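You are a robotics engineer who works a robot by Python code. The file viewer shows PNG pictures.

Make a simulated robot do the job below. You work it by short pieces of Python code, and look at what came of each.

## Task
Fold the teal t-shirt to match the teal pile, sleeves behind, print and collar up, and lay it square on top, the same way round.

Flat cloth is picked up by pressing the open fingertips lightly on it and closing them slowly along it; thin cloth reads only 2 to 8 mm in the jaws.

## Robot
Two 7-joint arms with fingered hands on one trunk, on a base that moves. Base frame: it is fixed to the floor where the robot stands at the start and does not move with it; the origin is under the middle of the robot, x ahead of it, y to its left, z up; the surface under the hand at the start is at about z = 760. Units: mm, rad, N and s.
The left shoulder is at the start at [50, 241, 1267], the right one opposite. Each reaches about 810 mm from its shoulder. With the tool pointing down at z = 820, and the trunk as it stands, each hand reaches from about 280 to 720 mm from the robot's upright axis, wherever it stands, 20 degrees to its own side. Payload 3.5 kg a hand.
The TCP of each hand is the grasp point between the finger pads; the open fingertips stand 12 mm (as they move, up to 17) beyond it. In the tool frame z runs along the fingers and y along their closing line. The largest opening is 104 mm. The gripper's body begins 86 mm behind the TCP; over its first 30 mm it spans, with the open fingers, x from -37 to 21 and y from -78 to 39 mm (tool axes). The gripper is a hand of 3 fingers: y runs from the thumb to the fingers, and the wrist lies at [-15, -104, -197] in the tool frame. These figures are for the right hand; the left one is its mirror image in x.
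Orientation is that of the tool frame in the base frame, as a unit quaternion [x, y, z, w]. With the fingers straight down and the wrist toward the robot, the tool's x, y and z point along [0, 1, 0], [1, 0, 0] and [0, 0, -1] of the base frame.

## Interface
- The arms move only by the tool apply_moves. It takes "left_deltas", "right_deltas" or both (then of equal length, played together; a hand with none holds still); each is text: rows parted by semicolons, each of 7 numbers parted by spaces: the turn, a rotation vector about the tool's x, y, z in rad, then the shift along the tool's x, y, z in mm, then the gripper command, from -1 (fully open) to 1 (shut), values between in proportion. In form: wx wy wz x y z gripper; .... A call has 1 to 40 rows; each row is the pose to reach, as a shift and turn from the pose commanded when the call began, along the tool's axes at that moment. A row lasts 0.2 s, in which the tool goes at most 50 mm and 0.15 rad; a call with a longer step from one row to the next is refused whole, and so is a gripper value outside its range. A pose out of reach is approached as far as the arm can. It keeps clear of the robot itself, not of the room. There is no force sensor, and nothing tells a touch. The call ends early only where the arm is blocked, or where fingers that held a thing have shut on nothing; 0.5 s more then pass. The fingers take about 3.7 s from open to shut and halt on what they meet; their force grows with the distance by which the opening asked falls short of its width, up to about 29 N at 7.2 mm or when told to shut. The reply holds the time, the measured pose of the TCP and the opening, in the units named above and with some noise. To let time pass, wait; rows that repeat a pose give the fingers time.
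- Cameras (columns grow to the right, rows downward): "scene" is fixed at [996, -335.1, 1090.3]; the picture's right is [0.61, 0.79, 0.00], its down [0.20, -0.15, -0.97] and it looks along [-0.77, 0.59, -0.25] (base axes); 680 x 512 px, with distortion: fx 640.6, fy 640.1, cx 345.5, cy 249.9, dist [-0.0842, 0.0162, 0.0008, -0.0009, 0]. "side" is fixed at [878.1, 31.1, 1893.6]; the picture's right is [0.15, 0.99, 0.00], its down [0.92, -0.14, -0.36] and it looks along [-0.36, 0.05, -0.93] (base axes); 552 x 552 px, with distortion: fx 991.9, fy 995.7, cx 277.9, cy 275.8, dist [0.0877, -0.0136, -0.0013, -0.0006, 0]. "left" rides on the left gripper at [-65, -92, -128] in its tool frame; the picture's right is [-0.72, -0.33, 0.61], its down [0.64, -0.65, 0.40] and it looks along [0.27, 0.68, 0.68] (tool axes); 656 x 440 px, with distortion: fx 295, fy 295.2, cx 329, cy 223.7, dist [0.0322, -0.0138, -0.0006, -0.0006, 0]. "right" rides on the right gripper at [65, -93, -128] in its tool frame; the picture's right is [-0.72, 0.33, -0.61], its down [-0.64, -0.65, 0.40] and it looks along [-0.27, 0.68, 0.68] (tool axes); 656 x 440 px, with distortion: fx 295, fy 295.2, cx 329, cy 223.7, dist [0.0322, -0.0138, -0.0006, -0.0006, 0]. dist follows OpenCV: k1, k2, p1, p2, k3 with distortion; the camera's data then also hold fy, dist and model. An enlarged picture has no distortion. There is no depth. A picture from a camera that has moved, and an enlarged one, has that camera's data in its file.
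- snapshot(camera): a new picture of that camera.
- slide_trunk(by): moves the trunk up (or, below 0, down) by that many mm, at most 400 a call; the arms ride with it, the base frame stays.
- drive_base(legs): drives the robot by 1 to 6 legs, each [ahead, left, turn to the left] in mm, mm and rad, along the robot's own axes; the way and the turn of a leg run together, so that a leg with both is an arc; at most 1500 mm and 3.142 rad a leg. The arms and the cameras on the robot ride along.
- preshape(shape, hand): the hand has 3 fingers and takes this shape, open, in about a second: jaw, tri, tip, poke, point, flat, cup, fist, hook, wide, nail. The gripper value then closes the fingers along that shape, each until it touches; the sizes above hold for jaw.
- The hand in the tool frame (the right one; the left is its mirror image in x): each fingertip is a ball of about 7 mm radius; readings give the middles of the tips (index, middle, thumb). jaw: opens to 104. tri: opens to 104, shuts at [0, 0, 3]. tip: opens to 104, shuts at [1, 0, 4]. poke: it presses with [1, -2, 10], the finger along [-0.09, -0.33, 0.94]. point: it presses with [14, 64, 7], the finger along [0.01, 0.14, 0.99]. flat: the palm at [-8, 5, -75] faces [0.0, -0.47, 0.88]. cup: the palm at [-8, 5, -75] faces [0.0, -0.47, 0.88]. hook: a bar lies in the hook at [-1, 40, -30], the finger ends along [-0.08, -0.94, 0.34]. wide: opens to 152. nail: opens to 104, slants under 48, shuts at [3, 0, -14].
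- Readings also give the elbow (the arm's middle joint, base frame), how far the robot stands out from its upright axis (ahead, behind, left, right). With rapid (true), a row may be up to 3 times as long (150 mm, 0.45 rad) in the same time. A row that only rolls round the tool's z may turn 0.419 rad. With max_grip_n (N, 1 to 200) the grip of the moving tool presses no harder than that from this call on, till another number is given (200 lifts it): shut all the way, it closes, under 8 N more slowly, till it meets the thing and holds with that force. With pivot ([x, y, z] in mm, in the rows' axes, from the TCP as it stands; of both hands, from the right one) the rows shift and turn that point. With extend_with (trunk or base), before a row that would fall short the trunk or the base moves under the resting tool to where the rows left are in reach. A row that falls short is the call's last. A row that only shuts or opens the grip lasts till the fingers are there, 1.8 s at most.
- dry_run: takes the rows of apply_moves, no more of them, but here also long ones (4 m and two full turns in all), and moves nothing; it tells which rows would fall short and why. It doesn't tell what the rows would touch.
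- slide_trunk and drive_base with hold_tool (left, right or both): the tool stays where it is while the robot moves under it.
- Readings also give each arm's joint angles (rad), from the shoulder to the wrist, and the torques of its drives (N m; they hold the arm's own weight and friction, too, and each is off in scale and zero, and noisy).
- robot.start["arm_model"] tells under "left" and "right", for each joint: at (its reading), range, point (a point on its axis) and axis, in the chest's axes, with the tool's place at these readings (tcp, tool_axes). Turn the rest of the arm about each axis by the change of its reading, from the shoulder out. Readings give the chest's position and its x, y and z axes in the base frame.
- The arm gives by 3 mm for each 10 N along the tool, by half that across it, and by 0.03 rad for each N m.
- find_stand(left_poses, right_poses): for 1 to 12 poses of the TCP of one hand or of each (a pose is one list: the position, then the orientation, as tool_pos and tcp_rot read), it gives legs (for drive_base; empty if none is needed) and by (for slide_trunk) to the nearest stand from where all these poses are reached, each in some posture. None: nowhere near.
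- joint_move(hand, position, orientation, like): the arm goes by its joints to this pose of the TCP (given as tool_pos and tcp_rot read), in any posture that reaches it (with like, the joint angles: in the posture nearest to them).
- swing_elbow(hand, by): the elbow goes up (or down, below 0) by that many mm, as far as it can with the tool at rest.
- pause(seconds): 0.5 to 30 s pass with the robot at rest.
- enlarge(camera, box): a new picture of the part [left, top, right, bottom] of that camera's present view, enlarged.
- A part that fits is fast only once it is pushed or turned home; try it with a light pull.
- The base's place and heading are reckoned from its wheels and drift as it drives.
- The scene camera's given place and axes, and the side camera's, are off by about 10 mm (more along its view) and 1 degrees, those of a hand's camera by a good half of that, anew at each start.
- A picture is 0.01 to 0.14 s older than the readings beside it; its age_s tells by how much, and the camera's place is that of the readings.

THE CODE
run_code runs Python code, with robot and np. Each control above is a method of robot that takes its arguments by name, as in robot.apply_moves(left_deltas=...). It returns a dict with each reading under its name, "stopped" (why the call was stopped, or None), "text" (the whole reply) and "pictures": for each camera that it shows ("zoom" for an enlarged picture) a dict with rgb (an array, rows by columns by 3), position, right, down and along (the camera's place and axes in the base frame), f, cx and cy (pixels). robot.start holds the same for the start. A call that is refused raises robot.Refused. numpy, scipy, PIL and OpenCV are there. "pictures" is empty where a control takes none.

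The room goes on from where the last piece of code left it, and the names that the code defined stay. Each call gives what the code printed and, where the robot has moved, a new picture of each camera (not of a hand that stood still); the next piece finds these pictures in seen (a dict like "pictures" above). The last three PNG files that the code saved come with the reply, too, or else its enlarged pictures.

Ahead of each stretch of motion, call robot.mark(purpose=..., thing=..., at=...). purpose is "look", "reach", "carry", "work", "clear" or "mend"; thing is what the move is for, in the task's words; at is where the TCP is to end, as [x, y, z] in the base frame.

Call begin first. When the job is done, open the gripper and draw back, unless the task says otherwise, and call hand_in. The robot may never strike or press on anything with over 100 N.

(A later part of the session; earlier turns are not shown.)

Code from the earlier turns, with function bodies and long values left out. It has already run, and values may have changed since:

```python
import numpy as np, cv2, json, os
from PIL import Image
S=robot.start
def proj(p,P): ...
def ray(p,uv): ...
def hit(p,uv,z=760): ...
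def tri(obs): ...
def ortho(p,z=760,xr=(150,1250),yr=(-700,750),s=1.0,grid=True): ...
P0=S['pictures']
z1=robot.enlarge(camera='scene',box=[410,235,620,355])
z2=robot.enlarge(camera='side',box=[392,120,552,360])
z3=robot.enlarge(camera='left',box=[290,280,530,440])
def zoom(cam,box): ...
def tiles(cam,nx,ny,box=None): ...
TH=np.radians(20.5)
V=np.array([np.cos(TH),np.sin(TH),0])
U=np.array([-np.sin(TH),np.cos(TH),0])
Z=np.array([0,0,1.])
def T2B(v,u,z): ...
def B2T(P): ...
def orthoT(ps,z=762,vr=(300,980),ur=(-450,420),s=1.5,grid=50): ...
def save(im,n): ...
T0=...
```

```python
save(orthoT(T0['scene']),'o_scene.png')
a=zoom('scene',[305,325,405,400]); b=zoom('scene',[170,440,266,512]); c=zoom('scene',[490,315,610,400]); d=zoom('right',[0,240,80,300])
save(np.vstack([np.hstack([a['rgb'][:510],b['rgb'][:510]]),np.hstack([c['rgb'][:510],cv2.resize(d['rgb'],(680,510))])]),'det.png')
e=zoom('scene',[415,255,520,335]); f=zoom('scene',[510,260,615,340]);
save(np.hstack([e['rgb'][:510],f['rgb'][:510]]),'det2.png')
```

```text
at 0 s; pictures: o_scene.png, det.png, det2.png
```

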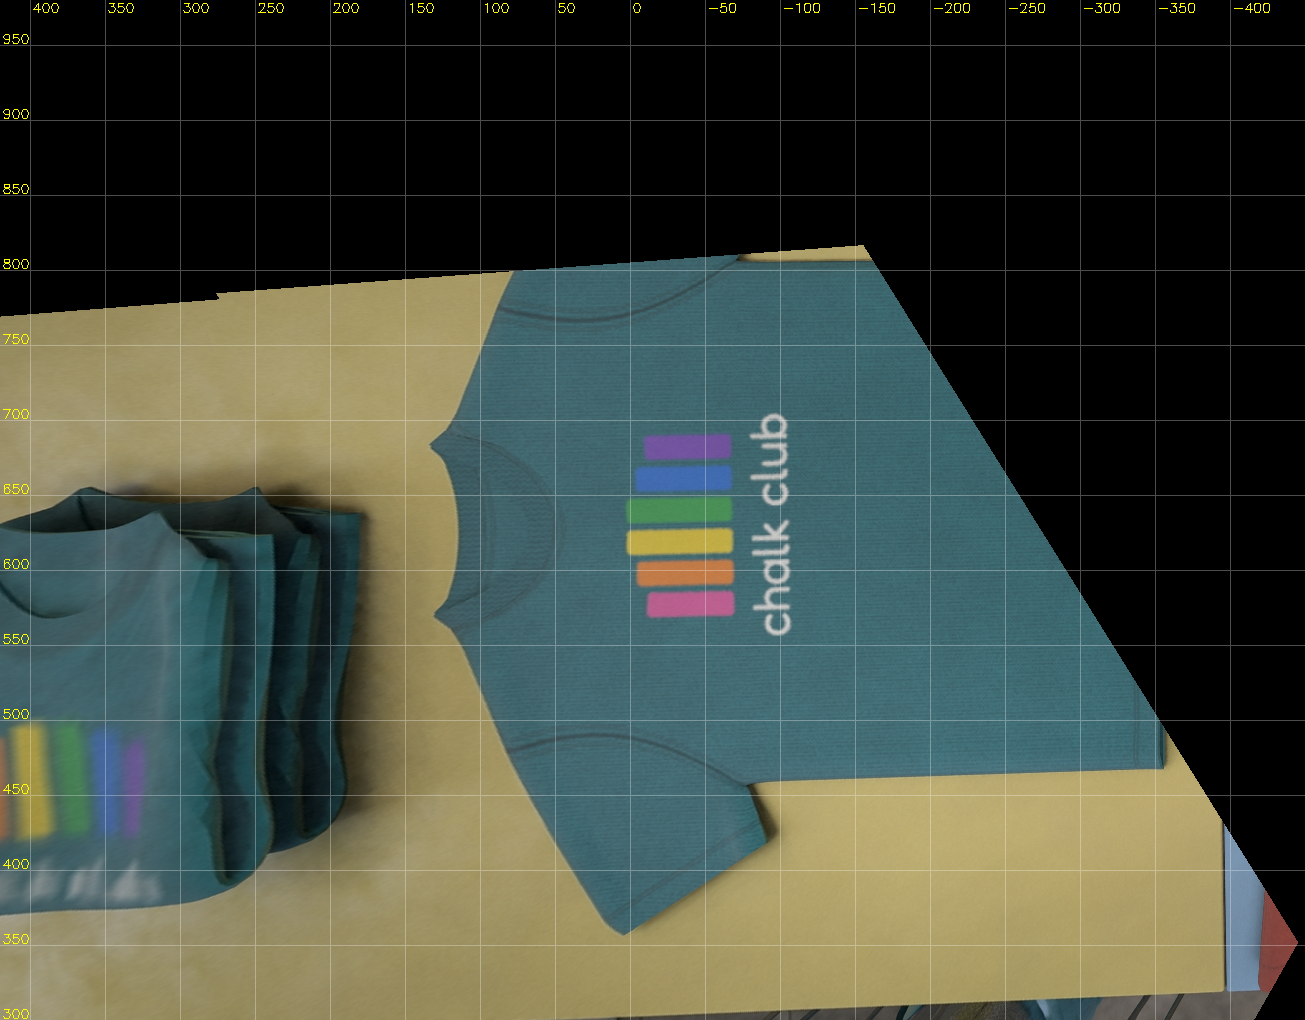

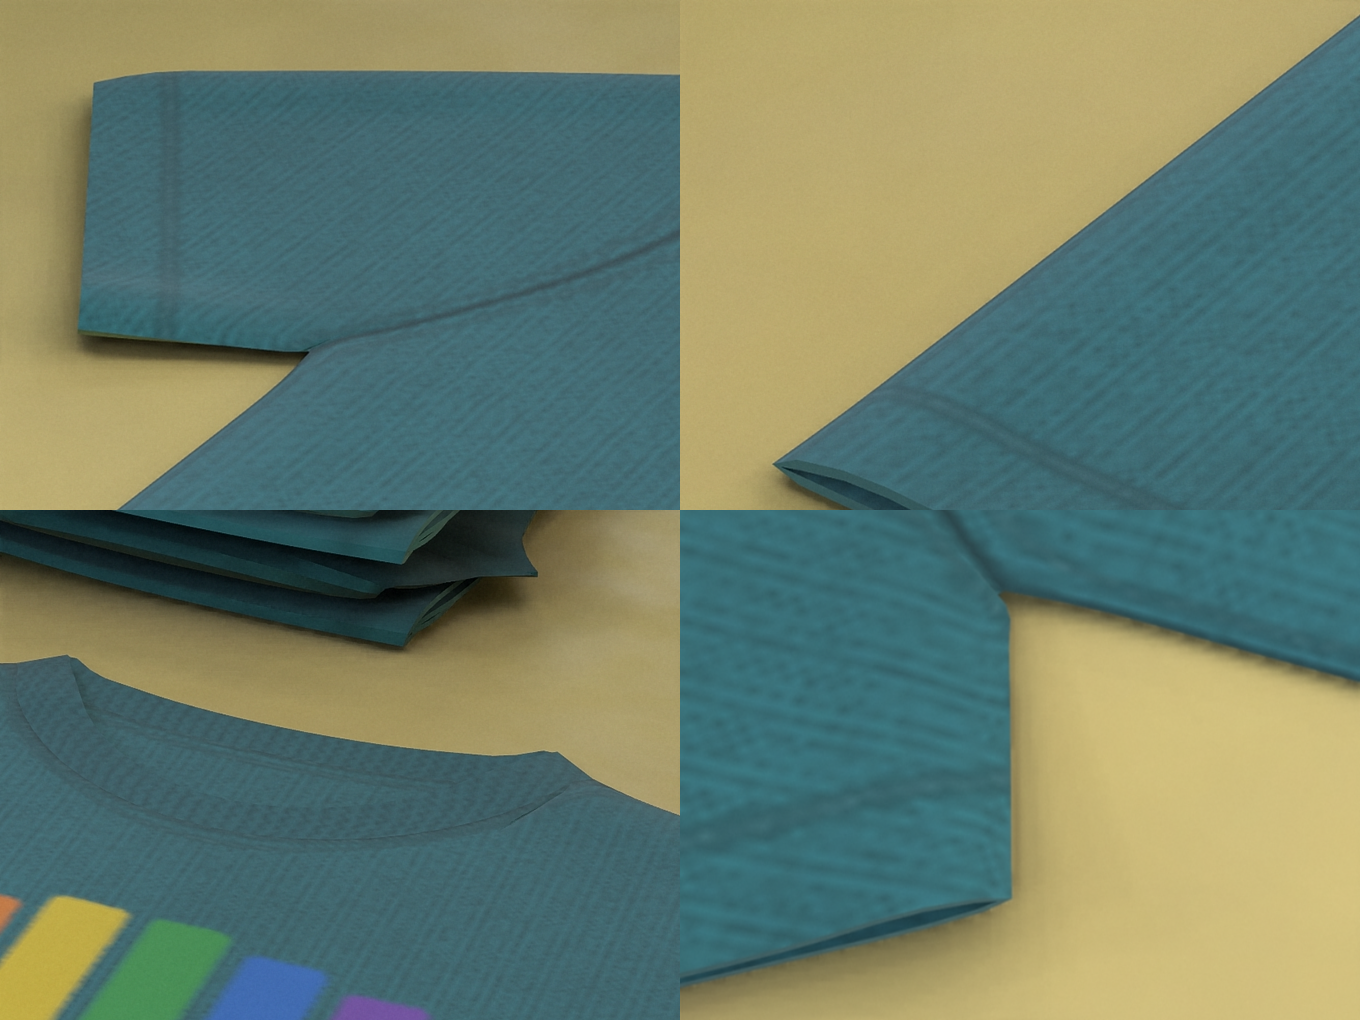

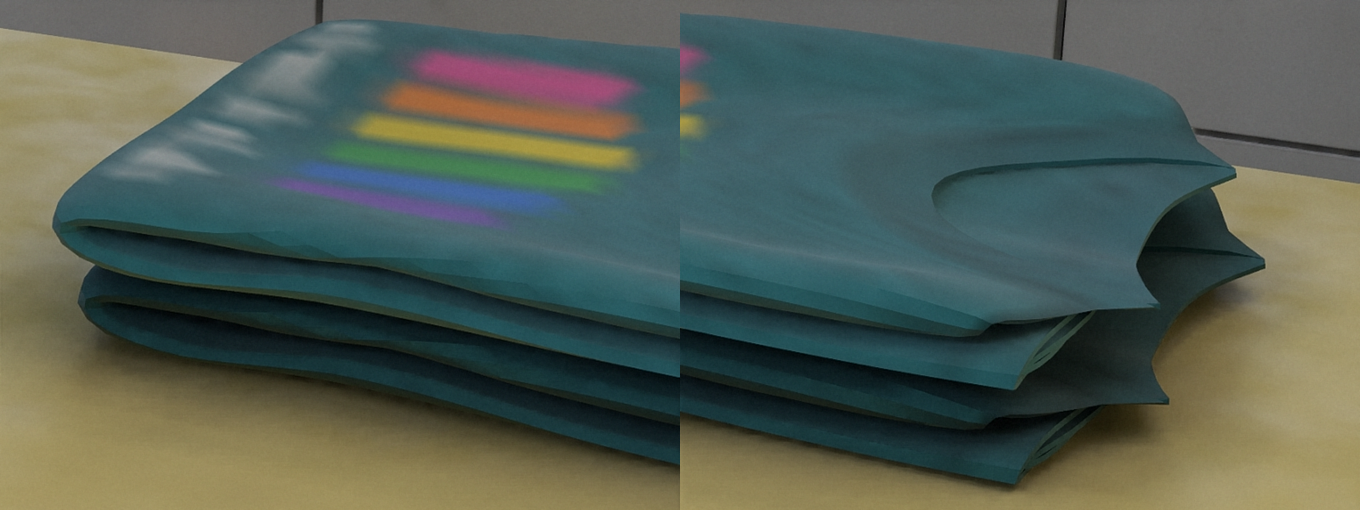

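```python
from scipy.spatial.transform import Rotation as Rot
from scipy.optimize import least_squares
def o2B(c,r,z=762,vr=(300,980),ur=(-450,420),s=1.5): return T2B(vr[1]-r/s,ur[1]-c/s,z)
picks={'side':dict(hemN=(1176,751),pitN=(785,755),slN=(807,809),suN=(675,894),colN=(501,587),colF=(499,426),seamN=(565,718),seamF=(561,295)),
'left':dict(hemF=(1144,267),pitN=(759,764),slN=(783,816),colN=(481,601),colF=(478,441),seamN=(541,725),seamF=(541,310),pitF=(753,268),suF=(646,132),matF=(1186,36)),
'right':dict(hemN=(1163,763),hemF=(1154,260),pitN=(766,771),slN=(788,824),seamF=(538,307),pitF=(757,263),suF=(644,125),matF=(1199,25),matN=(1217,992)),
'scene':dict(hemN=(1164,768),pitN=(749,784),slN=(768,841),suN=(624,935),colN=(434,615),colF=(430,445),seamN=(507,751),seamF=(499,307),pitF=(739,257),matN=(1225,990))}
seeds={'side':[(737,580),(732,550),(728,520),(728,491),(732,461),(736,431)],'left':[(714,590),(710,560),(705,530),(705,501),(709,472),(713,441)],'right':[(716,592),(712,562),(707,532),(706,501),(710,471),(714,441)],'scene':[(690,604),(685,573),(680,541),(679,510),(683,478),(688,447)]}
for k in seeds:
    im=orthoT(T0[k],grid=0).astype(float)
    for i,(c,r) in enumerate(seeds[k]):
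        win=im[r-15:r+16,c-60:c+61]; fg=np.median(im[r-4:r+5,c-15:c+15].reshape(-1,3),0); bg=np.median(im[r-10:r+10,c-75:c-60].reshape(-1,3),0)
        t=((win-bg)@(fg-bg))/((fg-bg)@(fg-bg)); m=(t>0.5).astype(np.uint8)
        n,lab=cv2.connectedComponents(m); ys,xs=np.nonzero(lab==lab[15,60])
        picks[k][f'bar{i}']=(c-60+xs.mean(),r-15+ys.mean())
# observations: (camera name, told camera pose, point name, direction in camera axes)
def Rc(p): return np.stack([p['right'],p['down'],p['along']],1)
OBS=[]
def addobs(cam,p,name,P,sig=1.0):
    d=Rc(p).T@(np.asarray(P)-p['position']); OBS.append((cam,p['position'].copy(),Rc(p),name,d/np.linalg.norm(d),sig))
for k in picks:
    for n,(c,r) in picks[k].items(): addobs(k,P0[k],n,o2B(c,r),0.4 if n.startswith('bar') else 1.2)
KNOWN={}
cams=['side','scene','left','right']
def BA(zprior=(760,4),verbose=True):
    names=sorted({o[3] for o in OBS if o[3] not in KNOWN})
    x0=[0]*24+[760,3.5]
    for n in names:
        o=[o for o in OBS if o[3]==n][0]; d=o[2]@o[4]; x0+=list(o[1]+d*((800 if n.startswith('pile') else 762)-o[1][2])/d[2])
    def res(x):
        r=[]; pts={n:x[26+3*i:29+3*i] for i,n in enumerate(names)}; pts.update(KNOWN)
        for i,c in enumerate(cams):
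            sp,sa=(7,0.012) if i<2 else (3.5,0.007)
            r+=list(x[6*i:6*i+3]/sp/np.array([1,1,1.6]))+list(x[6*i+3:6*i+6]/sa)
        r.append((x[24]-zprior[0])/zprior[1]); r.append((x[25]-3.5)/1.0)
        Rs={c:Rot.from_rotvec(x[6*i+3:6*i+6]).as_matrix() for i,c in enumerate(cams)}
        for cam,pos,R,n,d,sig in OBS:
            i=cams.index(cam); q=Rs[cam].T@(R.T@(pts[n]-pos)-x[6*i:6*i+3])
            r+=list(np.cross(d,q)/sig)
        for n in names:
            if n.startswith('bar') or n.startswith('txt'): r.append((pts[n][2]-x[24]-x[25])/0.3)
            elif n.startswith('mat') or n.startswith('tab'): r.append((pts[n][2]-x[24])/0.7)
            elif n.startswith('pile'): pass
            else: r.append((pts[n][2]-x[24]-x[25]+1)/1.5)
        return np.array(r)
    s=least_squares(res,np.array(x0,float),x_scale='jac',loss='soft_l1',f_scale=2); x=s.x
    global CAL,PT
    CAL={c:(x[6*i:6*i+3],Rot.from_rotvec(x[6*i+3:6*i+6]).as_matrix()) for i,c in enumerate(cams)}
    PT={n:x[26+3*i:29+3*i] for i,n in enumerate(names)}
    cov=np.linalg.inv(s.jac.T@s.jac)
    if verbose:
        print('cost',s.cost,'table z',x[24].round(1),'+-',np.sqrt(cov[24,24]).round(1),'thick',x[25].round(1))
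        for i,c in enumerate(cams): print(c,x[6*i:6*i+3].round(1),np.degrees(x[6*i+3:6*i+6]).round(2))
        for n in names: print(n,B2T(PT[n]).round(1))
def fix(cam,p):
    q=dict(p); R=Rc(p); t,dR=CAL[cam]; q['position']=p['position']+R@t; R2=R@dR
    q['right'],q['down'],q['along']=R2[:,0],R2[:,1],R2[:,2]; return q
BA()
# fingertips in the pictures
def tipsB(r,h):
    R=Rot.from_quat(r[h+'_tcp_rot']).as_matrix(); return np.array(r[h+'_tool_pos'])+np.array(r[h+'_fingertips'])@R.T
ims=[]
for cam,h in [('scene','right'),('scene','left'),('side','right'),('side','left'),('right','right'),('left','left')]:
    uv=proj(P0[cam],tipsB(S,h)); lo=uv.min(0)-25; hi=uv.max(0)+25; H,W=P0[cam]['rgb'].shape[:2]
    zz=zoom(cam,[max(0,lo[0]),max(0,lo[1]),min(W,hi[0]),min(H,hi[1])]); im=zz['rgb'].copy(); q=fix(cam,zz)
    for t in tipsB(S,h):
        c=proj(q,t); rad=7*q['f']/((t-q['position'])@q['along']); cv2.circle(im,tuple(int(round(a)) for a in c),int(rad),(255,0,0),1)
    pad=np.zeros((552,680,3),np.uint8); pad[:im.shape[0],:im.shape[1]]=im; ims.append(pad)
save(np.vstack([np.hstack(ims[0:2]),np.hstack(ims[2:4]),np.hstack(ims[4:6])]),'tips.png')
```

```text
cost 9.614615946723863 table z 758.1 +- 3.3 thick 3.6
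side [ 1.8 -1.7 -2.8] [ 0.46  0.21 -0.09]
scene [ 3.8 -0.7 11.3] [-0.93  0.05  0.76]
left [-0.5 -3.1 -8.2] [-0.04 -0.11 -0.01]
right [-1.5  0.5  4.1] [-0.05  0.1   0.26]
bar0 [586.6 -60.  761.7]
bar1 [606.6 -56.8 761.7]
bar2 [626.6 -53.6 761.7]
bar3 [646.8 -53.5 761.7]
bar4 [666.9 -56.2 761.7]
bar5 [687.1 -59.  761.7]
colF [689.1 100.5 760.2]
colN [580.7  98.9 760.2]
hemF [ 806.1 -351.4  761. ]
hemN [ 472.1 -354.9  760.6]
matF [ 967.  -383.4  758.1]
matN [ 320.6 -391.7  758. ]
pitF [807.5 -87.3 759.5]
pitN [468.4 -91.8 760. ]
seamF [777.2  57.9 760.7]
seamN [493.7  56.5 760.5]
slN [ 432.8 -106.8  761.3]
suF [897.8 -13.3 761. ]
suN [375.3 -17.7 761.3]
at 0 s; pictures: tips.png
```

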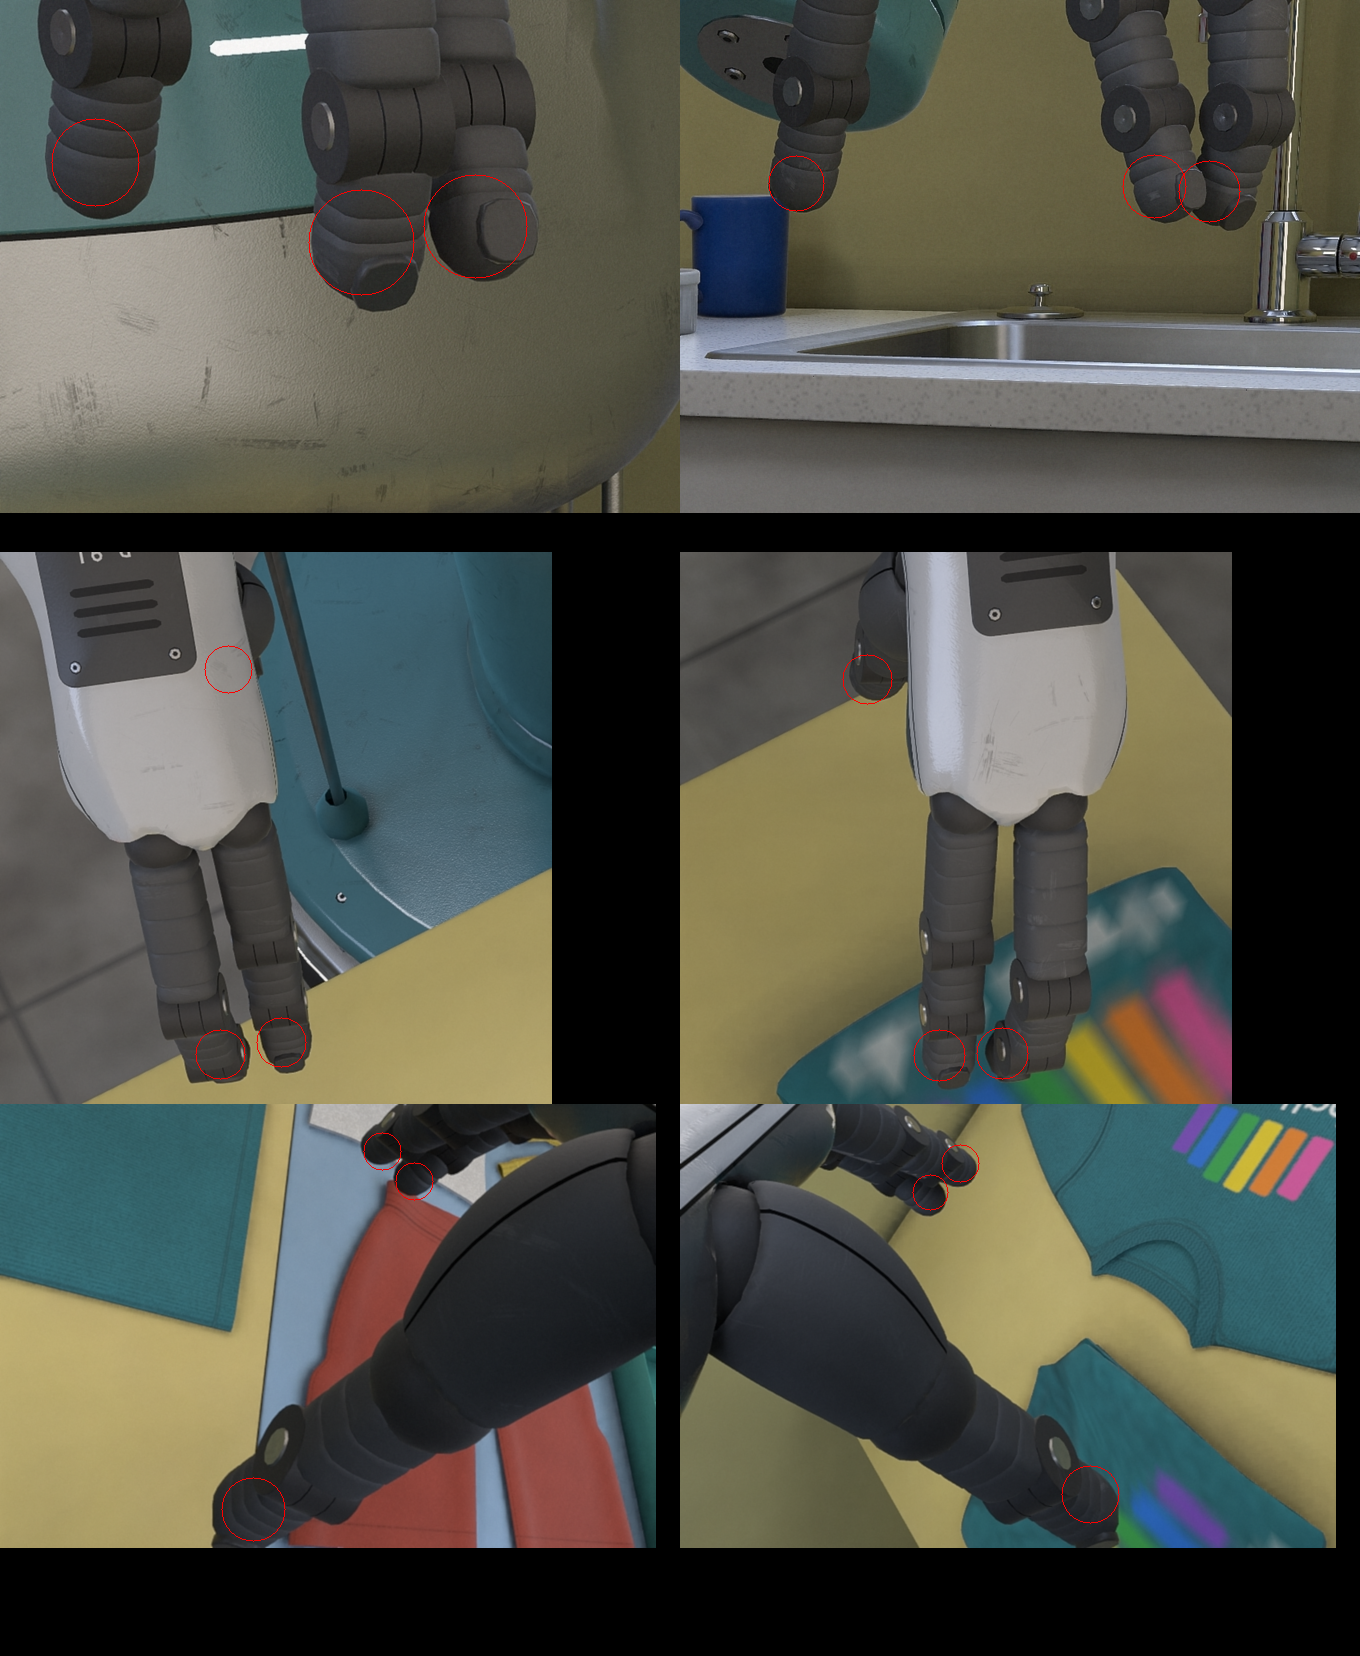

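```python
F0={k:[fix(k,p) for p in T0[k]] for k in T0}
ze,zf=fix('scene',e),fix('scene',f); zs=fix('side',z2['pictures']['zoom']); zl=fix('left',z3['pictures']['zoom'])
for n,o in dict(collarR=[(zf,(1158-680,305)),(zl,(181,114))],
  yel=[(ze,(495,143)),(zs,(468,203))], pink=[(ze,(522,77)),(zs,(517,155))],purp=[(ze,(390,200)),(zs,(367,243)),(zl,(393,316))],blue=[(ze,(430,189)),(zl,(365,354))],
  hemLow=[(zf,(1018-680,486)),(zs,(440,508))],collarLow=[(zf,(1168-680,403)),(zs,(533,499))]).items():
    X,r=tri(o); print(n,B2T(X).round(1),r)
for n,uv in dict(cR=(1158-680,305),cL=(1236-680,175)).items(): print(n,B2T(hit(zf,uv,795)).round(1))
ims=[orthoT(F0[k],z=zz,vr=(400,700),ur=(110,380),s=2,grid=20) for zz in (795,) for k in ['side','left','scene']]
ims2=[orthoT(F0[k],z=zz,vr=(400,700),ur=(110,380),s=2,grid=20) for zz in (803,) for k in ['side','left','scene']]
save(np.vstack([np.hstack(ims),np.hstack(ims2)]),'pile.png')
```

```text
collarR [663.6 185.2 788.3] [array([-4.1,  2.4]), array([-1.6, -0.5])]
yel [516.7 241.6 792.6] [array([2. , 0.5]), array([-0.6, -0.6])]
pink [508.9 278.  798.4] [array([-4.3, -0.9]), array([1.4, 1.4])]
purp [511.2 180.7 794.7] [array([-8. ,  3.2]), array([-0.6, -0.2]), array([-5.2, -1.3])]
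blue [512.5 202.9 791.1] [array([-7.9,  2.8]), array([-4.3, -1.4])]
hemLow [646.9 146.2 759. ] [array([-2.6, -0.5]), array([0.7, 0.8])]
collarLow [667.3 188.2 766.6] [array([-2.1, -0.4]), array([0.6, 0.7])]
cR [667.4 168.4 795. ]
cL [664.7 262.6 795. ]
at 0 s; pictures: pile.png
```

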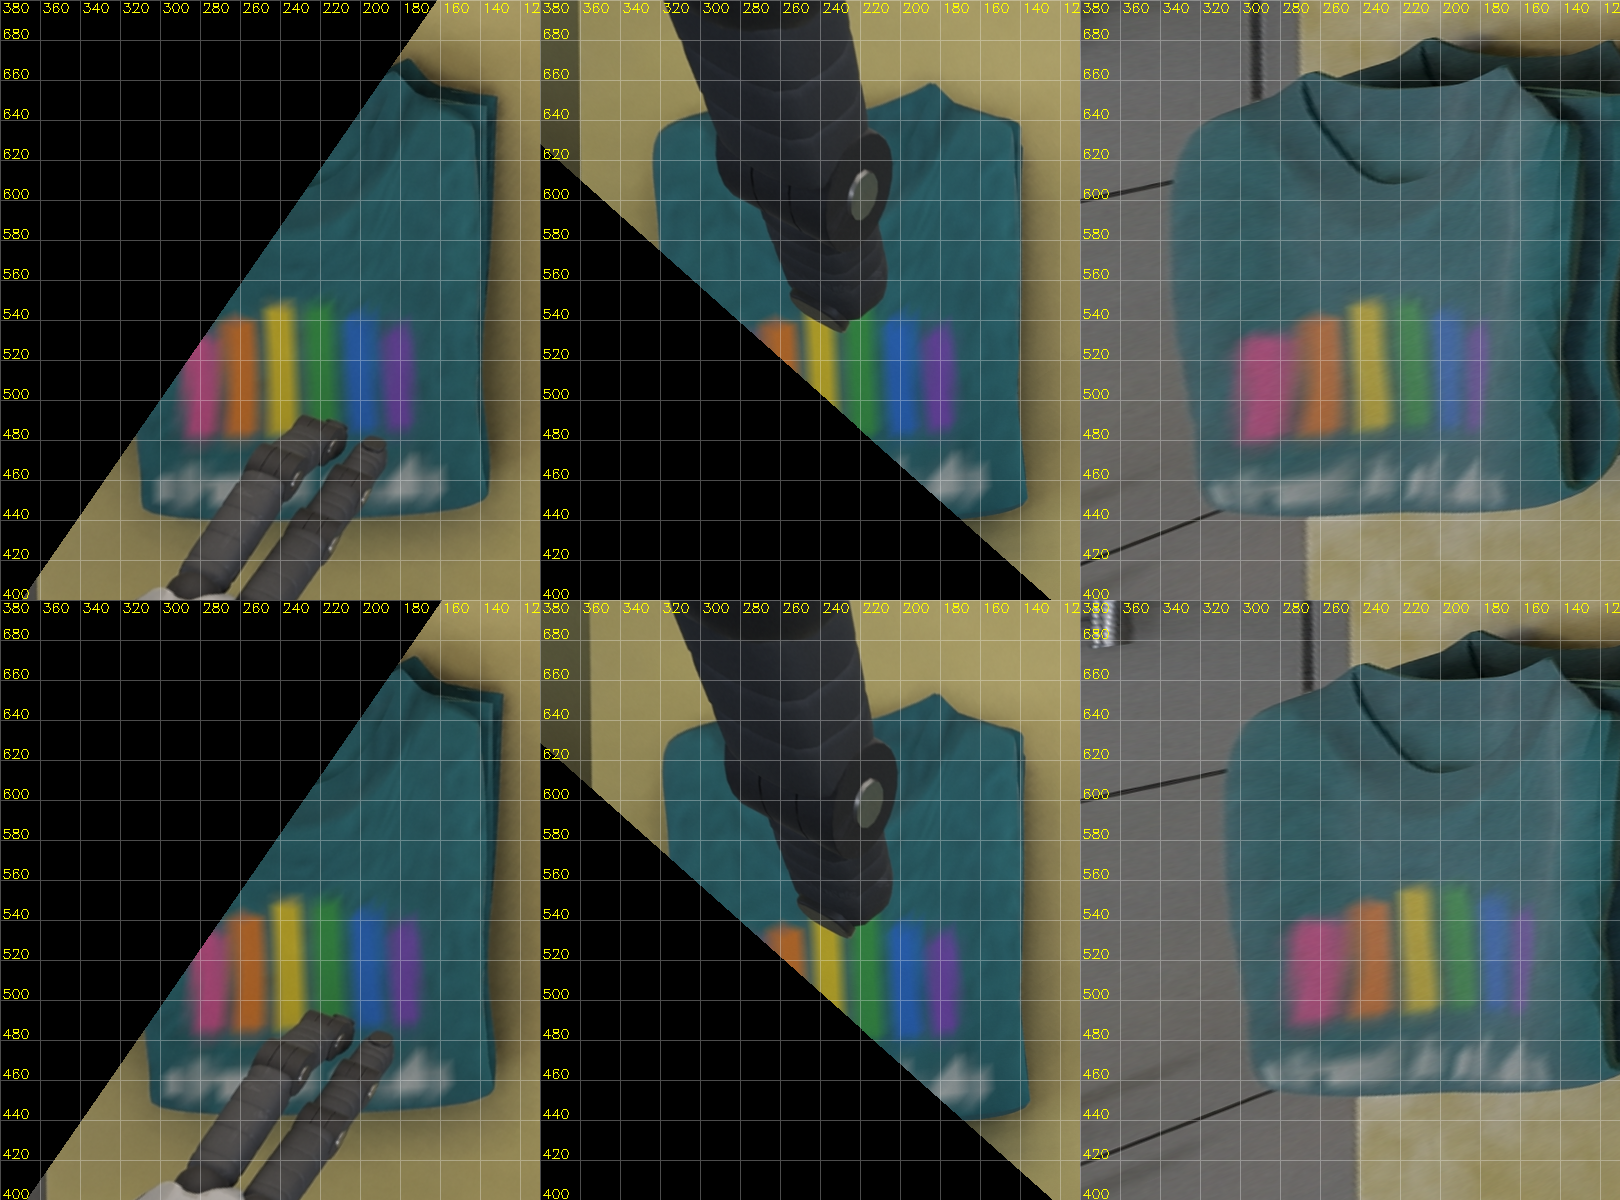

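```python
HN=('left','right')
R_DOWN=np.array([[0,1,0],[1,0,0],[0,0,-1.]]).T
def ori(yaw,pitch=0,roll=0):
    # yaw: heading of the tool's y in the base frame (deg); pitch>0: fingers point ahead; roll>0: fingers point to the left
    return Rot.from_euler('z',yaw,degrees=True).as_matrix()@Rot.from_euler('y',-pitch,degrees=True).as_matrix()@Rot.from_euler('x',roll,degrees=True).as_matrix()@R_DOWN
AM=S['arm_model']
def fk(h,q):
    m=AM[h]; R=np.eye(3); t=np.zeros(3); pts=[]; axs=[]
    for i in range(7):
        p=np.array(m['point'][i]); a=np.array(m['axis'][i]); a=a/np.linalg.norm(a)
        pts.append(R@p+t); axs.append(R@a)
        Ri=Rot.from_rotvec(a*(q[i]-m['at'][i])).as_matrix(); t=t+R@(p-Ri@p); R=R@Ri
    return R@np.array(m['tcp'])+t,R@np.array(m['tool_axes']).T,np.array(pts),np.array(axs)
CH=np.array(S['chest axes']).T
def ik(h,p,R,base=(0,0,0),dz=0,q0=None):
    Rb=Rot.from_euler('z',base[2],degrees=True).as_matrix(); c=np.array([base[0],base[1],0])+Rb@np.array([29.8,0,1268.8+dz]); Rch=Rb@CH
    pc=Rch.T@(np.asarray(p)-c); Rt=Rch.T@R; rg=np.array(AM[h]['range']); q0=np.array(AM[h]['at']) if q0 is None else q0
    mid=rg.mean(1); half=(rg[:,1]-rg[:,0])/2
    def r(q):
        P,Q,_,_=fk(h,q); return np.r_[P-pc,200*Rot.from_matrix(Rt.T@Q).as_rotvec(),0.3*(q-q0),1.0*((q-mid)/half)**4]
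    s=least_squares(r,q0,bounds=(rg[:,0]+0.03,rg[:,1]-0.03)); q=s.x; pts=fk(h,q)[2]
    return np.linalg.norm(s.fun[:6]),q,np.min(np.minimum(q-rg[:,0],rg[:,1]-q)),c+pts@Rch.T
def chk(name,h,p,R,base=(0,0,0),dz=0):
    e,q,m,pts=ik(h,p,R,base,dz); print(f'{name:10s} {h:5s} err {e:5.1f} margin {m:.2f} q',q.round(2),'elbow',pts[3].round(0))
def hd(a): return np.array([np.cos(np.radians(a)),np.sin(np.radians(a)),0])
for dz in (0,-100):
    print('dz',dz)
    chk('pinch','left',T2B(545,55,775),ori(20.2),dz=dz); chk('pinch','right',T2B(548,-332,775),ori(20.2),dz=dz)
    al=80; c=T2B(470,-90,0)
    for n,off,z,pit in [('top',0,1130,0),('foot',170,945,0),('end',0,785,35)]:
        chk(n,'left',c+193*hd(al)+off*hd(al-90)+z*Z,ori(al-90,pit),dz=dz); chk(n,'right',c-193*hd(al)+off*hd(al-90)+z*Z,ori(al-90,pit),dz=dz)
mid=c+88*hd(al-90); print(mid,B2T(mid))
for base in [(0,0,25),(0,0,40),(60,-120,50),(100,-200,60)]:
    print(base,B2T([base[0],base[1],0]))
    chk('pick2','left',mid+70*hd(al+90)+780*Z,ori(al-18),base,-100); chk('pick2','right',mid-70*hd(al+90)+780*Z,ori(al+18),base,-100)
for base in [(0,0,40),(0,0,50),(-40,120,35),(-80,215,21)]:
    print(base)
    for n,v,z,pit in [('far',640,1030,0),('near',455,825,35)]:
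        chk(n,'left',T2B(v,300,z),ori(21,pit,-15),base,-100); chk(n,'right',T2B(v,160,z),ori(21,pit,15),base,-100)
```

```text
dz 0
pinch      left  err   0.0 margin 0.83 q [ 0.43  0.54 -0.79  1.58  0.04 -1.17  1.17] elbow [ 161.  377. 1021.]
pinch      right err   0.0 margin 0.51 q [ 1.03  0.13 -1.27  0.55  0.96 -0.51  0.15] elbow [ 300. -251. 1097.]
top        left  err   0.0 margin 0.53 q [ 1.3   1.02 -0.91  1.98  1.13 -1.46  0.66] elbow [ 221.  486. 1222.]
top        right err   0.0 margin 0.33 q [ 2.01  0.58 -1.72  2.18  1.2  -1.56  1.78] elbow [ 302. -383. 1356.]
foot       left  err   0.0 margin 0.80 q [ 1.08  0.4  -0.75  0.98  0.72 -1.05  0.16] elbow [ 301.  340. 1130.]
foot       right err   0.0 margin 0.73 q [ 1.25  0.44 -1.36  1.41  0.61 -1.28  1.21] elbow [ 314. -344. 1161.]
end        left  err   0.0 margin 0.82 q [-0.    0.42 -0.24  1.47  0.17 -0.04  0.23] elbow [ 54. 357. 987.]
end        right err   0.0 margin 0.64 q [ 0.44  0.4  -1.42  1.57 -0.87 -1.36  1.84] elbow [ 154. -332.  998.]
dz -100
pinch      left  err   0.0 margin 0.57 q [ 0.6   0.69 -0.87  1.87  0.23 -1.44  1.22] elbow [188. 417. 963.]
pinch      right err   0.0 margin 0.75 q [ 1.13  0.35 -1.27  1.06  0.83 -0.81  0.44] elbow [ 307. -319. 1028.]
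top        left  err   0.0 margin 0.45 q [ 1.72  0.99 -1.1   1.85  1.35 -1.55  0.64] elbow [ 234.  479. 1192.]
top        right err   0.0 margin 0.41 q [ 2.24  0.57 -1.66  2.05  1.47 -1.59  1.62] elbow [ 274. -380. 1315.]
foot       left  err   0.0 margin 0.76 q [ 1.24  0.46 -0.79  1.1   0.81 -1.25  0.22] elbow [ 314.  356. 1074.]
foot       right err   0.0 margin 0.62 q [ 1.5   0.48 -1.43  1.5   0.83 -1.39  1.22] elbow [ 327. -356. 1129.]
end        left  err   0.0 margin 0.65 q [-0.04  0.59 -0.23  1.86  0.04 -0.36  0.52] elbow [ 46. 402. 911.]
end        right err   0.0 margin 0.55 q [ 0.38  0.46 -1.23  1.96 -0.82 -1.45  1.48] elbow [ 141. -352.  900.]
[558.41767553  65.01593252   0.        ] [ 545.82336612 -134.66337594    0.        ]
(0, 0, 25) [0. 0. 0.]
pick2      left  err  22.3 margin 0.03 q [ 1.13 -0.37 -1.57  0.93  0.47 -1.62  1.99] elbow [ 214.  215. 1033.]
pick2      right err   0.0 margin 0.67 q [ 1.07  0.39 -0.78  0.7   1.45 -1.23 -1.28] elbow [ 414. -179. 1025.]
(0, 0, 40) [0. 0. 0.]
pick2      left  err  74.0 margin 0.03 q [ 1.03 -0.37 -1.57  1.12  0.32 -1.46  1.89] elbow [ 139.  253. 1009.]
pick2      right err   0.0 margin 0.86 q [ 0.72  0.85 -0.61  1.19  1.55 -1.15 -1.08] elbow [ 442. -225. 1011.]
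(60, -120, 50) [  14.1754456  -133.41310559    0.        ]
pick2      left  err  26.6 margin 0.03 q [ 1.04 -0.37 -1.57  1.1   0.31 -1.5   1.72] elbow [ 154.  154. 1011.]
pick2      right err   0.0 margin 1.02 q [ 0.69  0.98 -0.8   1.49  1.47 -0.89 -0.65] elbow [ 537. -297. 1026.]
(100, -200, 60) [  23.62574267 -222.35517598    0.        ]
pick2      left  err  13.2 margin 0.03 q [ 1.05 -0.37 -1.57  1.06  0.32 -1.42  1.56] elbow [ 146.   89. 1014.]
pick2      right err   0.0 margin 0.88 q [ 0.79  1.12 -1.06  1.63  1.39 -0.68 -0.31] elbow [ 614. -312. 1059.]
(0, 0, 40)
far        left  err   0.4 margin 0.20 q [ 1.65 -0.06 -0.7   0.23  1.02 -1.13 -0.08] elbow [ 136.  382. 1189.]
far        right err   0.0 margin 0.65 q [ 1.61  0.26 -1.32  1.2   0.9  -1.35  1.34] elbow [4.540e+02 1.000e+00 1.162e+03]
near       left  err   0.0 margin 0.71 q [ 0.32  0.63 -0.61  1.81  0.43 -0.35  0.46] elbow [-160.  396.  927.]
near       right err   0.0 margin 0.54 q [ 0.55  0.17 -1.26  1.76 -0.76 -1.47  1.61] elbow [318. -80. 901.]
(0, 0, 50)
far        left  err  30.0 margin 0.16 q [ 1.66 -0.24 -0.87  0.2   1.18 -0.98 -0.08] elbow [ 103.  354. 1187.]
far        right err   0.0 margin 0.59 q [ 1.63  0.57 -1.36  1.47  0.93 -1.42  1.48] elbow [4.950e+02 1.000e+00 1.165e+03]
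near       left  err   0.0 margin 0.88 q [ 0.56  0.5  -0.85  1.64  0.57 -0.32  0.34] elbow [-157.  383.  932.]
near       right err   0.0 margin 0.52 q [ 0.37  0.27 -1.07  1.89 -0.87 -1.49  1.55] elbow [321. -78. 886.]
(-40, 120, 35)
far        left  err   0.0 margin 0.49 q [ 1.48  0.09 -0.94  0.93  0.97 -1.24  0.52] elbow [ 107.  522. 1132.]
far        right err   0.0 margin 0.66 q [ 1.57  0.53 -1.29  1.49  0.96 -1.35  1.27] elbow [ 437.    5. 1154.]
near       left  err   0.0 margin 0.53 q [ 0.17  0.41 -0.64  1.98 -0.13 -0.57  0.75] elbow [-159.  458.  887.]
near       right err   0.0 margin 0.44 q [ 0.45  0.51 -1.25  2.07 -0.74 -1.39  1.62] elbow [298. -88. 913.]
(-80, 215, 21)
far        left  err   0.0 margin 0.63 q [ 1.42  0.29 -0.97  1.27  0.85 -1.37  0.88] elbow [ 130.  620. 1113.]
far        right err   0.0 margin 0.75 q [ 1.54  0.38 -1.19  1.29  1.02 -1.26  0.96] elbow [ 354.   31. 1144.]
near       left  err   0.0 margin 0.44 q [ 0.2   0.47 -0.88  2.07 -0.63 -0.9   1.29] elbow [-116.  585.  892.]
near       right err   0.0 margin 0.43 q [ 0.61  0.67 -1.37  2.09 -0.62 -1.14  1.7 ] elbow [236. -98. 951.]
at 0 s; pictures: none, as the robot has not moved
```

```python
for al in (80,65,50):
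    mid=T2B(540,-135,0)
    for base in [(0,0,0),(0,0,10),(0,0,20),(60,-120,15),(60,-120,30),(100,-200,30),(100,-200,45)]:
        a=ik('left',mid+70*hd(al+90)+780*Z,ori(al-18),base,-100); b=ik('right',mid-70*hd(al+90)+780*Z,ori(al+18),base,-100)
        print(al,base,'L',round(a[0],1),a[1].round(2),'R',round(b[0],1),b[1].round(2))
```

```text
80 (0, 0, 0) L 0.0 [ 0.6  -0.18 -0.68  1.36 -0.48 -1.95  1.58] R 52.8 [ 1.26 -0.23 -0.88  0.2   1.4  -1.05 -1.54]
80 (0, 0, 10) L 0.0 [ 1.21 -0.14 -1.63  1.11  0.65 -1.78  2.2 ] R 24.3 [ 1.26 -0.06 -0.81  0.2   1.4  -1.14 -1.54]
80 (0, 0, 20) L 3.6 [ 1.15 -0.37 -1.57  0.86  0.51 -1.68  2.02] R 0.0 [ 1.16  0.21 -0.78  0.45  1.42 -1.24 -1.41]
80 (60, -120, 15) L 0.0 [ 0.44 -0.12 -0.67  1.62 -0.55 -1.87  1.3 ] R 6.8 [ 1.25 -0.19 -0.88  0.2   1.4  -1.06 -1.34]
80 (60, -120, 30) L 0.0 [ 1.12 -0.09 -1.58  1.32  0.46 -1.75  1.97] R 0.0 [ 1.    0.4  -0.92  1.04  1.37 -1.07 -0.87]
80 (100, -200, 30) L 0.0 [ 1.13  0.2  -1.57  1.61  0.46 -1.75  1.96] R 0.0 [ 1.07  0.21 -1.03  0.92  1.31 -1.   -0.75]
80 (100, -200, 45) L 0.0 [ 1.02 -0.12 -1.47  1.31  0.28 -1.64  1.67] R 0.0 [ 0.92  0.67 -1.01  1.36  1.3  -0.91 -0.48]
65 (0, 0, 0) L 0.0 [ 0.54 -0.06 -0.69  1.53 -0.42 -1.84  1.35] R 28.4 [ 1.25 -0.21 -0.84  0.2   1.35 -0.99 -1.33]
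65 (0, 0, 10) L 0.0 [ 1.13  0.01 -1.53  1.32  0.46 -1.72  1.95] R 0.1 [ 1.23 -0.   -0.84  0.29  1.4  -1.08 -1.28]
65 (0, 0, 20) L 0.0 [ 1.09 -0.23 -1.48  1.07  0.35 -1.62  1.78] R 0.0 [ 1.    0.43 -0.86  0.94  1.38 -1.08 -0.92]
65 (60, -120, 15) L 0.0 [ 1.06  0.35 -1.5   1.73  0.4  -1.74  1.89] R 0.0 [ 1.11  0.09 -1.09  0.81  1.31 -0.95 -0.71]
65 (60, -120, 30) L 0.0 [ 0.99  0.03 -1.4   1.45  0.24 -1.65  1.6 ] R 0.0 [ 0.98  0.56 -1.07  1.31  1.24 -0.9  -0.39]
65 (100, -200, 30) L 0.0 [ 0.85  0.27 -1.22  1.69  0.16 -1.64  1.44] R 0.0 [ 1.06  0.36 -1.19  1.22  1.13 -0.87 -0.21]
65 (100, -200, 45) L 0.0 [ 0.96 -0.02 -1.35  1.39  0.22 -1.49  1.35] R 0.0 [ 0.99  0.8  -1.24  1.57  1.07 -0.77  0.09]
50 (0, 0, 0) L 0.0 [ 0.98  0.35 -1.34  1.64  0.31 -1.7   1.72] R 2.2 [ 1.25 -0.19 -0.95  0.21  1.4  -0.92 -1.09]
50 (0, 0, 10) L 0.0 [ 0.97  0.12 -1.31  1.44  0.23 -1.63  1.56] R 0.0 [ 1.07  0.27 -1.01  0.92  1.27 -0.95 -0.64]
50 (0, 0, 20) L 0.0 [ 1.03 -0.1  -1.39  1.21  0.27 -1.5   1.5 ] R 0.0 [ 0.97  0.59 -1.01  1.23  1.27 -0.9  -0.44]
50 (60, -120, 15) L 0.0 [ 0.78  0.4  -1.13  1.79  0.16 -1.61  1.37] R 0.0 [ 1.09  0.24 -1.24  1.14  1.09 -0.85 -0.13]
50 (60, -120, 30) L 0.0 [ 0.9   0.1  -1.26  1.5   0.19 -1.48  1.26] R 0.0 [ 1.03  0.68 -1.27  1.52  0.99 -0.8   0.19]
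50 (100, -200, 30) L 0.0 [ 0.78  0.33 -1.09  1.7   0.19 -1.45  1.11] R 0.0 [ 1.08  0.46 -1.33  1.43  0.85 -0.85  0.36]
50 (100, -200, 45) L 0.0 [ 0.93  0.04 -1.27  1.4   0.27 -1.3   1.03] R 0.0 [ 1.    0.86 -1.32  1.74  0.74 -0.84  0.64]
at 0 s; pictures: none, as the robot has not moved
```

```python
from scipy.spatial.transform import Slerp
from scipy.interpolate import PchipInterpolator, CubicSpline
LAST=S; CMD={}; GR={'left':-1.0,'right':-1.0}; LOG=[]
def meas(r,h): return np.array(r[h+'_tool_pos'],float),Rot.from_quat(r[h+'_tcp_rot']).as_matrix()
def sync(r=None,hands=HN):
    r=r or LAST
    for h in hands: CMD[h]=meas(r,h)
def g4(gap): return float(np.clip(1-2*gap/104,-1,1))
def rows(h,path):
    p0,R0=CMD[h]; out=[]
    for p,R,g in path:
        out.append(' '.join(f'{x:.4f}' for x in Rot.from_matrix(R0.T@R).as_rotvec())+' '+' '.join(f'{x:.2f}' for x in R0.T@(p-p0))+f' {g:.3f}')
    return '; '.join(out)
def report(r,full=False):
    print('t',r['t'],'stopped',r['stopped'],'base',r['robot x, y, heading'],'chest',r['chest position'])
    for h in HN:
        p,R=meas(r,h); e=p-CMD[h][0]; er=Rot.from_matrix(CMD[h][1].T@R).as_rotvec()
        print(h,'vuz',B2T(p).round(1),'err',B2T(e).round(1),er.round(3),'gap',r[h+'_finger_gap'],'tips',r[h+'_fingertips'],'tipz',tipsB(r,h)[:,2].round(1)); print('    tq',r[h+'_joint torques'],'q',r[h+'_joint angles'])
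    extra=[l for l in r['text'].split('\n') if not any(l.startswith(k+':') for k in r if isinstance(k,str))]
    if extra: print(extra)
def go(paths,dry=False,quiet=False,**kw):
    global LAST
    args={h+'_deltas':rows(h,p) for h,p in paths.items()}
    if dry:
        r=robot.dry_run(**args); print(r['text'] if isinstance(r,dict) else r); return r
    r=robot.apply_moves(**args,**kw); LAST=r; LOG.append(r)
    for h,p in paths.items(): CMD[h]=(p[-1][0].copy(),p[-1][1].copy()); GR[h]=p[-1][2]
    if not quiet: report(r)
    return r
def ease(n,a=0.25):
    t=np.linspace(0,1,2001); w=np.minimum(1,np.minimum(t,1-t)/a); w=np.sin(w*np.pi/2)+0.15; c=np.cumsum(w); c=(c-c[0])/(c[-1]-c[0])
    return np.interp(np.arange(1,n+1)/n,t,c)
def bez(pts,s):
    pts=[np.asarray(p,float) for p in pts]
    while len(pts)>1: pts=[(1-s)*a+s*b for a,b in zip(pts[:-1],pts[1:])]
    return pts[0]
def curve(h,ctrl,R1,n,g=None,rspan=(0,1),gspan=(0,1)):
    p0,R0=CMD[h]; rv=Rot.from_matrix(R0.T@R1).as_rotvec(); g0=GR[h]; g=g0 if g is None else g; out=[]
    ss=np.linspace(0,1,400); L=np.r_[0,np.cumsum(np.linalg.norm(np.diff([bez([p0]+ctrl,s) for s in ss],axis=0),axis=1))]+ss*1e-6; L/=L[-1]
    for i,s in enumerate(ease(n)):
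        a=np.clip((s-rspan[0])/(rspan[1]-rspan[0]),0,1); b=np.clip(((i+1)/n-gspan[0])/(gspan[1]-gspan[0]),0,1)
        out.append((bez([p0]+ctrl,np.interp(s,L,ss)),R0@Rot.from_rotvec(rv*a).as_matrix(),g0+(g-g0)*b))
    return out
PIN={'left':T2B(544.5,52,0),'right':T2B(547.8,-331,0)}
robot.mark(purpose='reach',thing='teal t-shirt',at=list((PIN['right']+805*Z).round(0)))
LAST=robot.slide_trunk(by=-100); sync(); report(LAST)
paths={h:curve(h,[PIN[h]+900*Z,PIN[h]+805*Z],ori(20.0),12,g4(58),rspan=(0,0.8),gspan=(0,0.8)) for h in HN}
go(paths,dry=True)
r=go(paths)
```

```text
t 1.8 stopped None base [1.1, -2.7, -0.001] chest [57.2, -0.1, 1168.4]
left vuz [506.4 103.4 970.1] err [0. 0. 0.] [0. 0. 0.] gap 103.7 tips [[-6.3, 57.5, 2.5], [10.8, 58.6, 4.0], [-0.7, -58.7, 3.0]] tipz [967.8 966.3 966.9]
    tq [6.89, 4.45, 4.67, 0.91, -0.55, 0.53, -0.05] q [0.693, 0.974, -0.342, 2.414, 0.841, -1.733, 0.853]
right vuz [ 397.8 -254.1  939.3] err [0. 0. 0.] [0. 0. 0.] gap 103.7 tips [[6.1, 58.2, 3.0], [-10.8, 59.0, 3.9], [0.3, -58.7, 1.5]] tipz [936.3 935.4 937.8]
    tq [10.85, 0.21, 3.11, 2.29, -0.28, 0.34, 0.11] q [0.974, 0.405, -0.874, 2.224, 0.422, -1.984, 1.054]
every row is in reach
left fingertips at the last pose, as now bent (base frame): [[548.0, 254.0, 801.0], [543.0, 270.0, 800.0], [436.0, 220.0, 802.0]]
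right fingertips at the last pose, as now bent (base frame): [[682.0, -93.0, 801.0], [689.0, -109.0, 800.0], [574.0, -139.0, 802.0]]
t 4.7 stopped None base [1.2, -2.7, -0.001] chest [57.5, -0.0, 1168.3]
left vuz [544.6  52.6 804. ] err [ 0.1  0.6 -1. ] [0.001 0.002 0.005] gap 58.1 tips [[-5.9, 36.3, 3.9], [10.5, 36.2, 3.6], [-0.1, -36.6, 3.3]] tipz [800.  800.4 800.7]
    tq [7.74, 3.53, 4.54, 4.07, -0.6, 0.29, 0.0] q [0.564, 0.667, -0.696, 2.042, 0.201, -1.581, 1.117]
right vuz [ 548.2 -331.4  803.6] err [ 0.4 -0.4 -1.4] [ 0.002 -0.001  0.004] gap 57.8 tips [[6.1, 36.5, 3.5], [-11.7, 36.0, 4.1], [-0.3, -35.8, 3.0]] tipz [800.  799.5 800.7]
    tq [13.09, 0.61, 3.69, 4.14, -0.05, 0.46, 0.15] q [0.991, 0.351, -0.867, 1.321, 0.592, -1.098, 0.356]
at 5 s; pictures: scene, right, left, side
```

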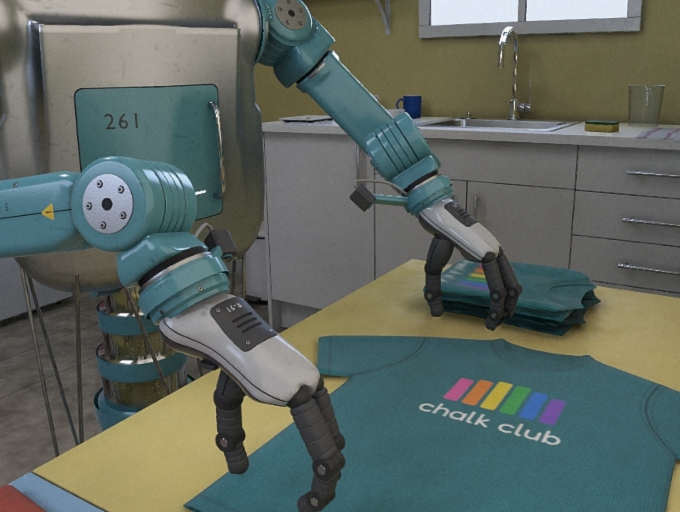

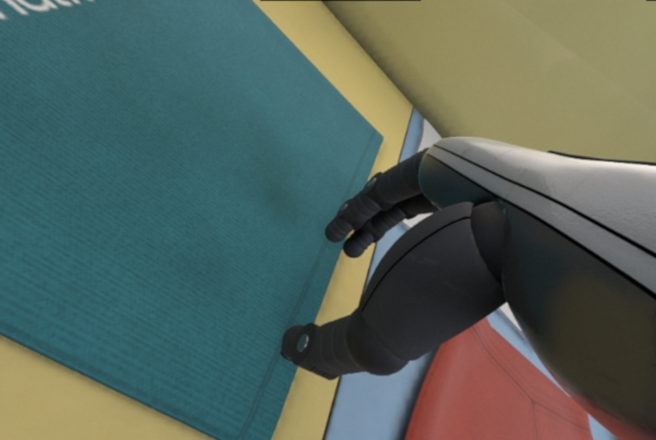

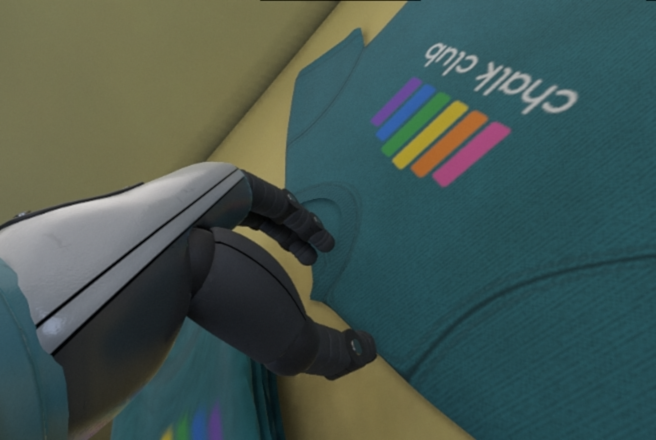

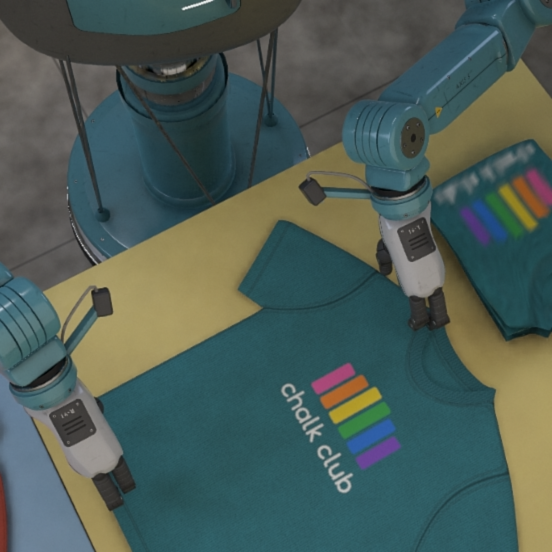

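```python
T1={'left':tiles('left',2,2,[270,0,656,440]),'right':tiles('right',2,2,[0,0,440,440])}
r1=LAST
F1={k:[fix(k,p) for p in T1[k]] for k in T1}
save(orthoT(F1['left']),'o_left.png'); save(orthoT(F1['right']),'o_right.png')
def tipview(r,views,pad=25):
    ims=[]; zs=[]
    for cam,h in views:
        uv=proj(fix(cam,r['pictures'][cam]),tipsB(r,h)); lo=uv.min(0)-pad; hi=uv.max(0)+pad; H,W=P0[cam]['rgb'].shape[:2]
        zz=zoom(cam,[max(0,lo[0]),max(0,lo[1]),min(W,hi[0]),min(H,hi[1])]); im=zz['rgb'].copy(); q=fix(cam,zz); zs.append(zz)
        for t in tipsB(r,h):
            c=proj(q,t); rad=7*q['f']/((t-q['position'])@q['along']); cv2.circle(im,tuple(int(round(a)) for a in c),int(rad),(255,0,0),1)
        p=np.zeros((552,680,3),np.uint8); p[:im.shape[0],:im.shape[1]]=im; ims.append(p)
    return np.vstack([np.hstack(ims[i:i+2]) for i in range(0,len(ims),2)]),zs
im,zs1=tipview(LAST,[('scene','right'),('scene','left'),('side','right'),('side','left')],15); save(im,'tips.png')
```

```text
Traceback (most recent call last):
  File "code11", line 15, in <module>
    im,zs1=tipview(LAST,[('scene','right'),('scene','left'),('side','right'),('side','left')],15); save(im,'tips.png')
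           ~~~~~~~^^^^^^^^^^^^^^^^^^^^^^^^^^^^^^^^^^^^^^^^^^^^^^^^^^^^^^^^^^^^^^^^^^^^^^^^^^^^^^^
  File "code11", line 9, in tipview
    uv=proj(fix(cam,r['pictures'][cam]),tipsB(r,h)); lo=uv.min(0)-pad; hi=uv.max(0)+pad; H,W=P0[cam]['rgb'].shape[:2]
                    ~~~~~~~~~~~~~^^^^^
KeyError: 'scene'
at 5 s; pictures: o_left.png, o_right.png
```

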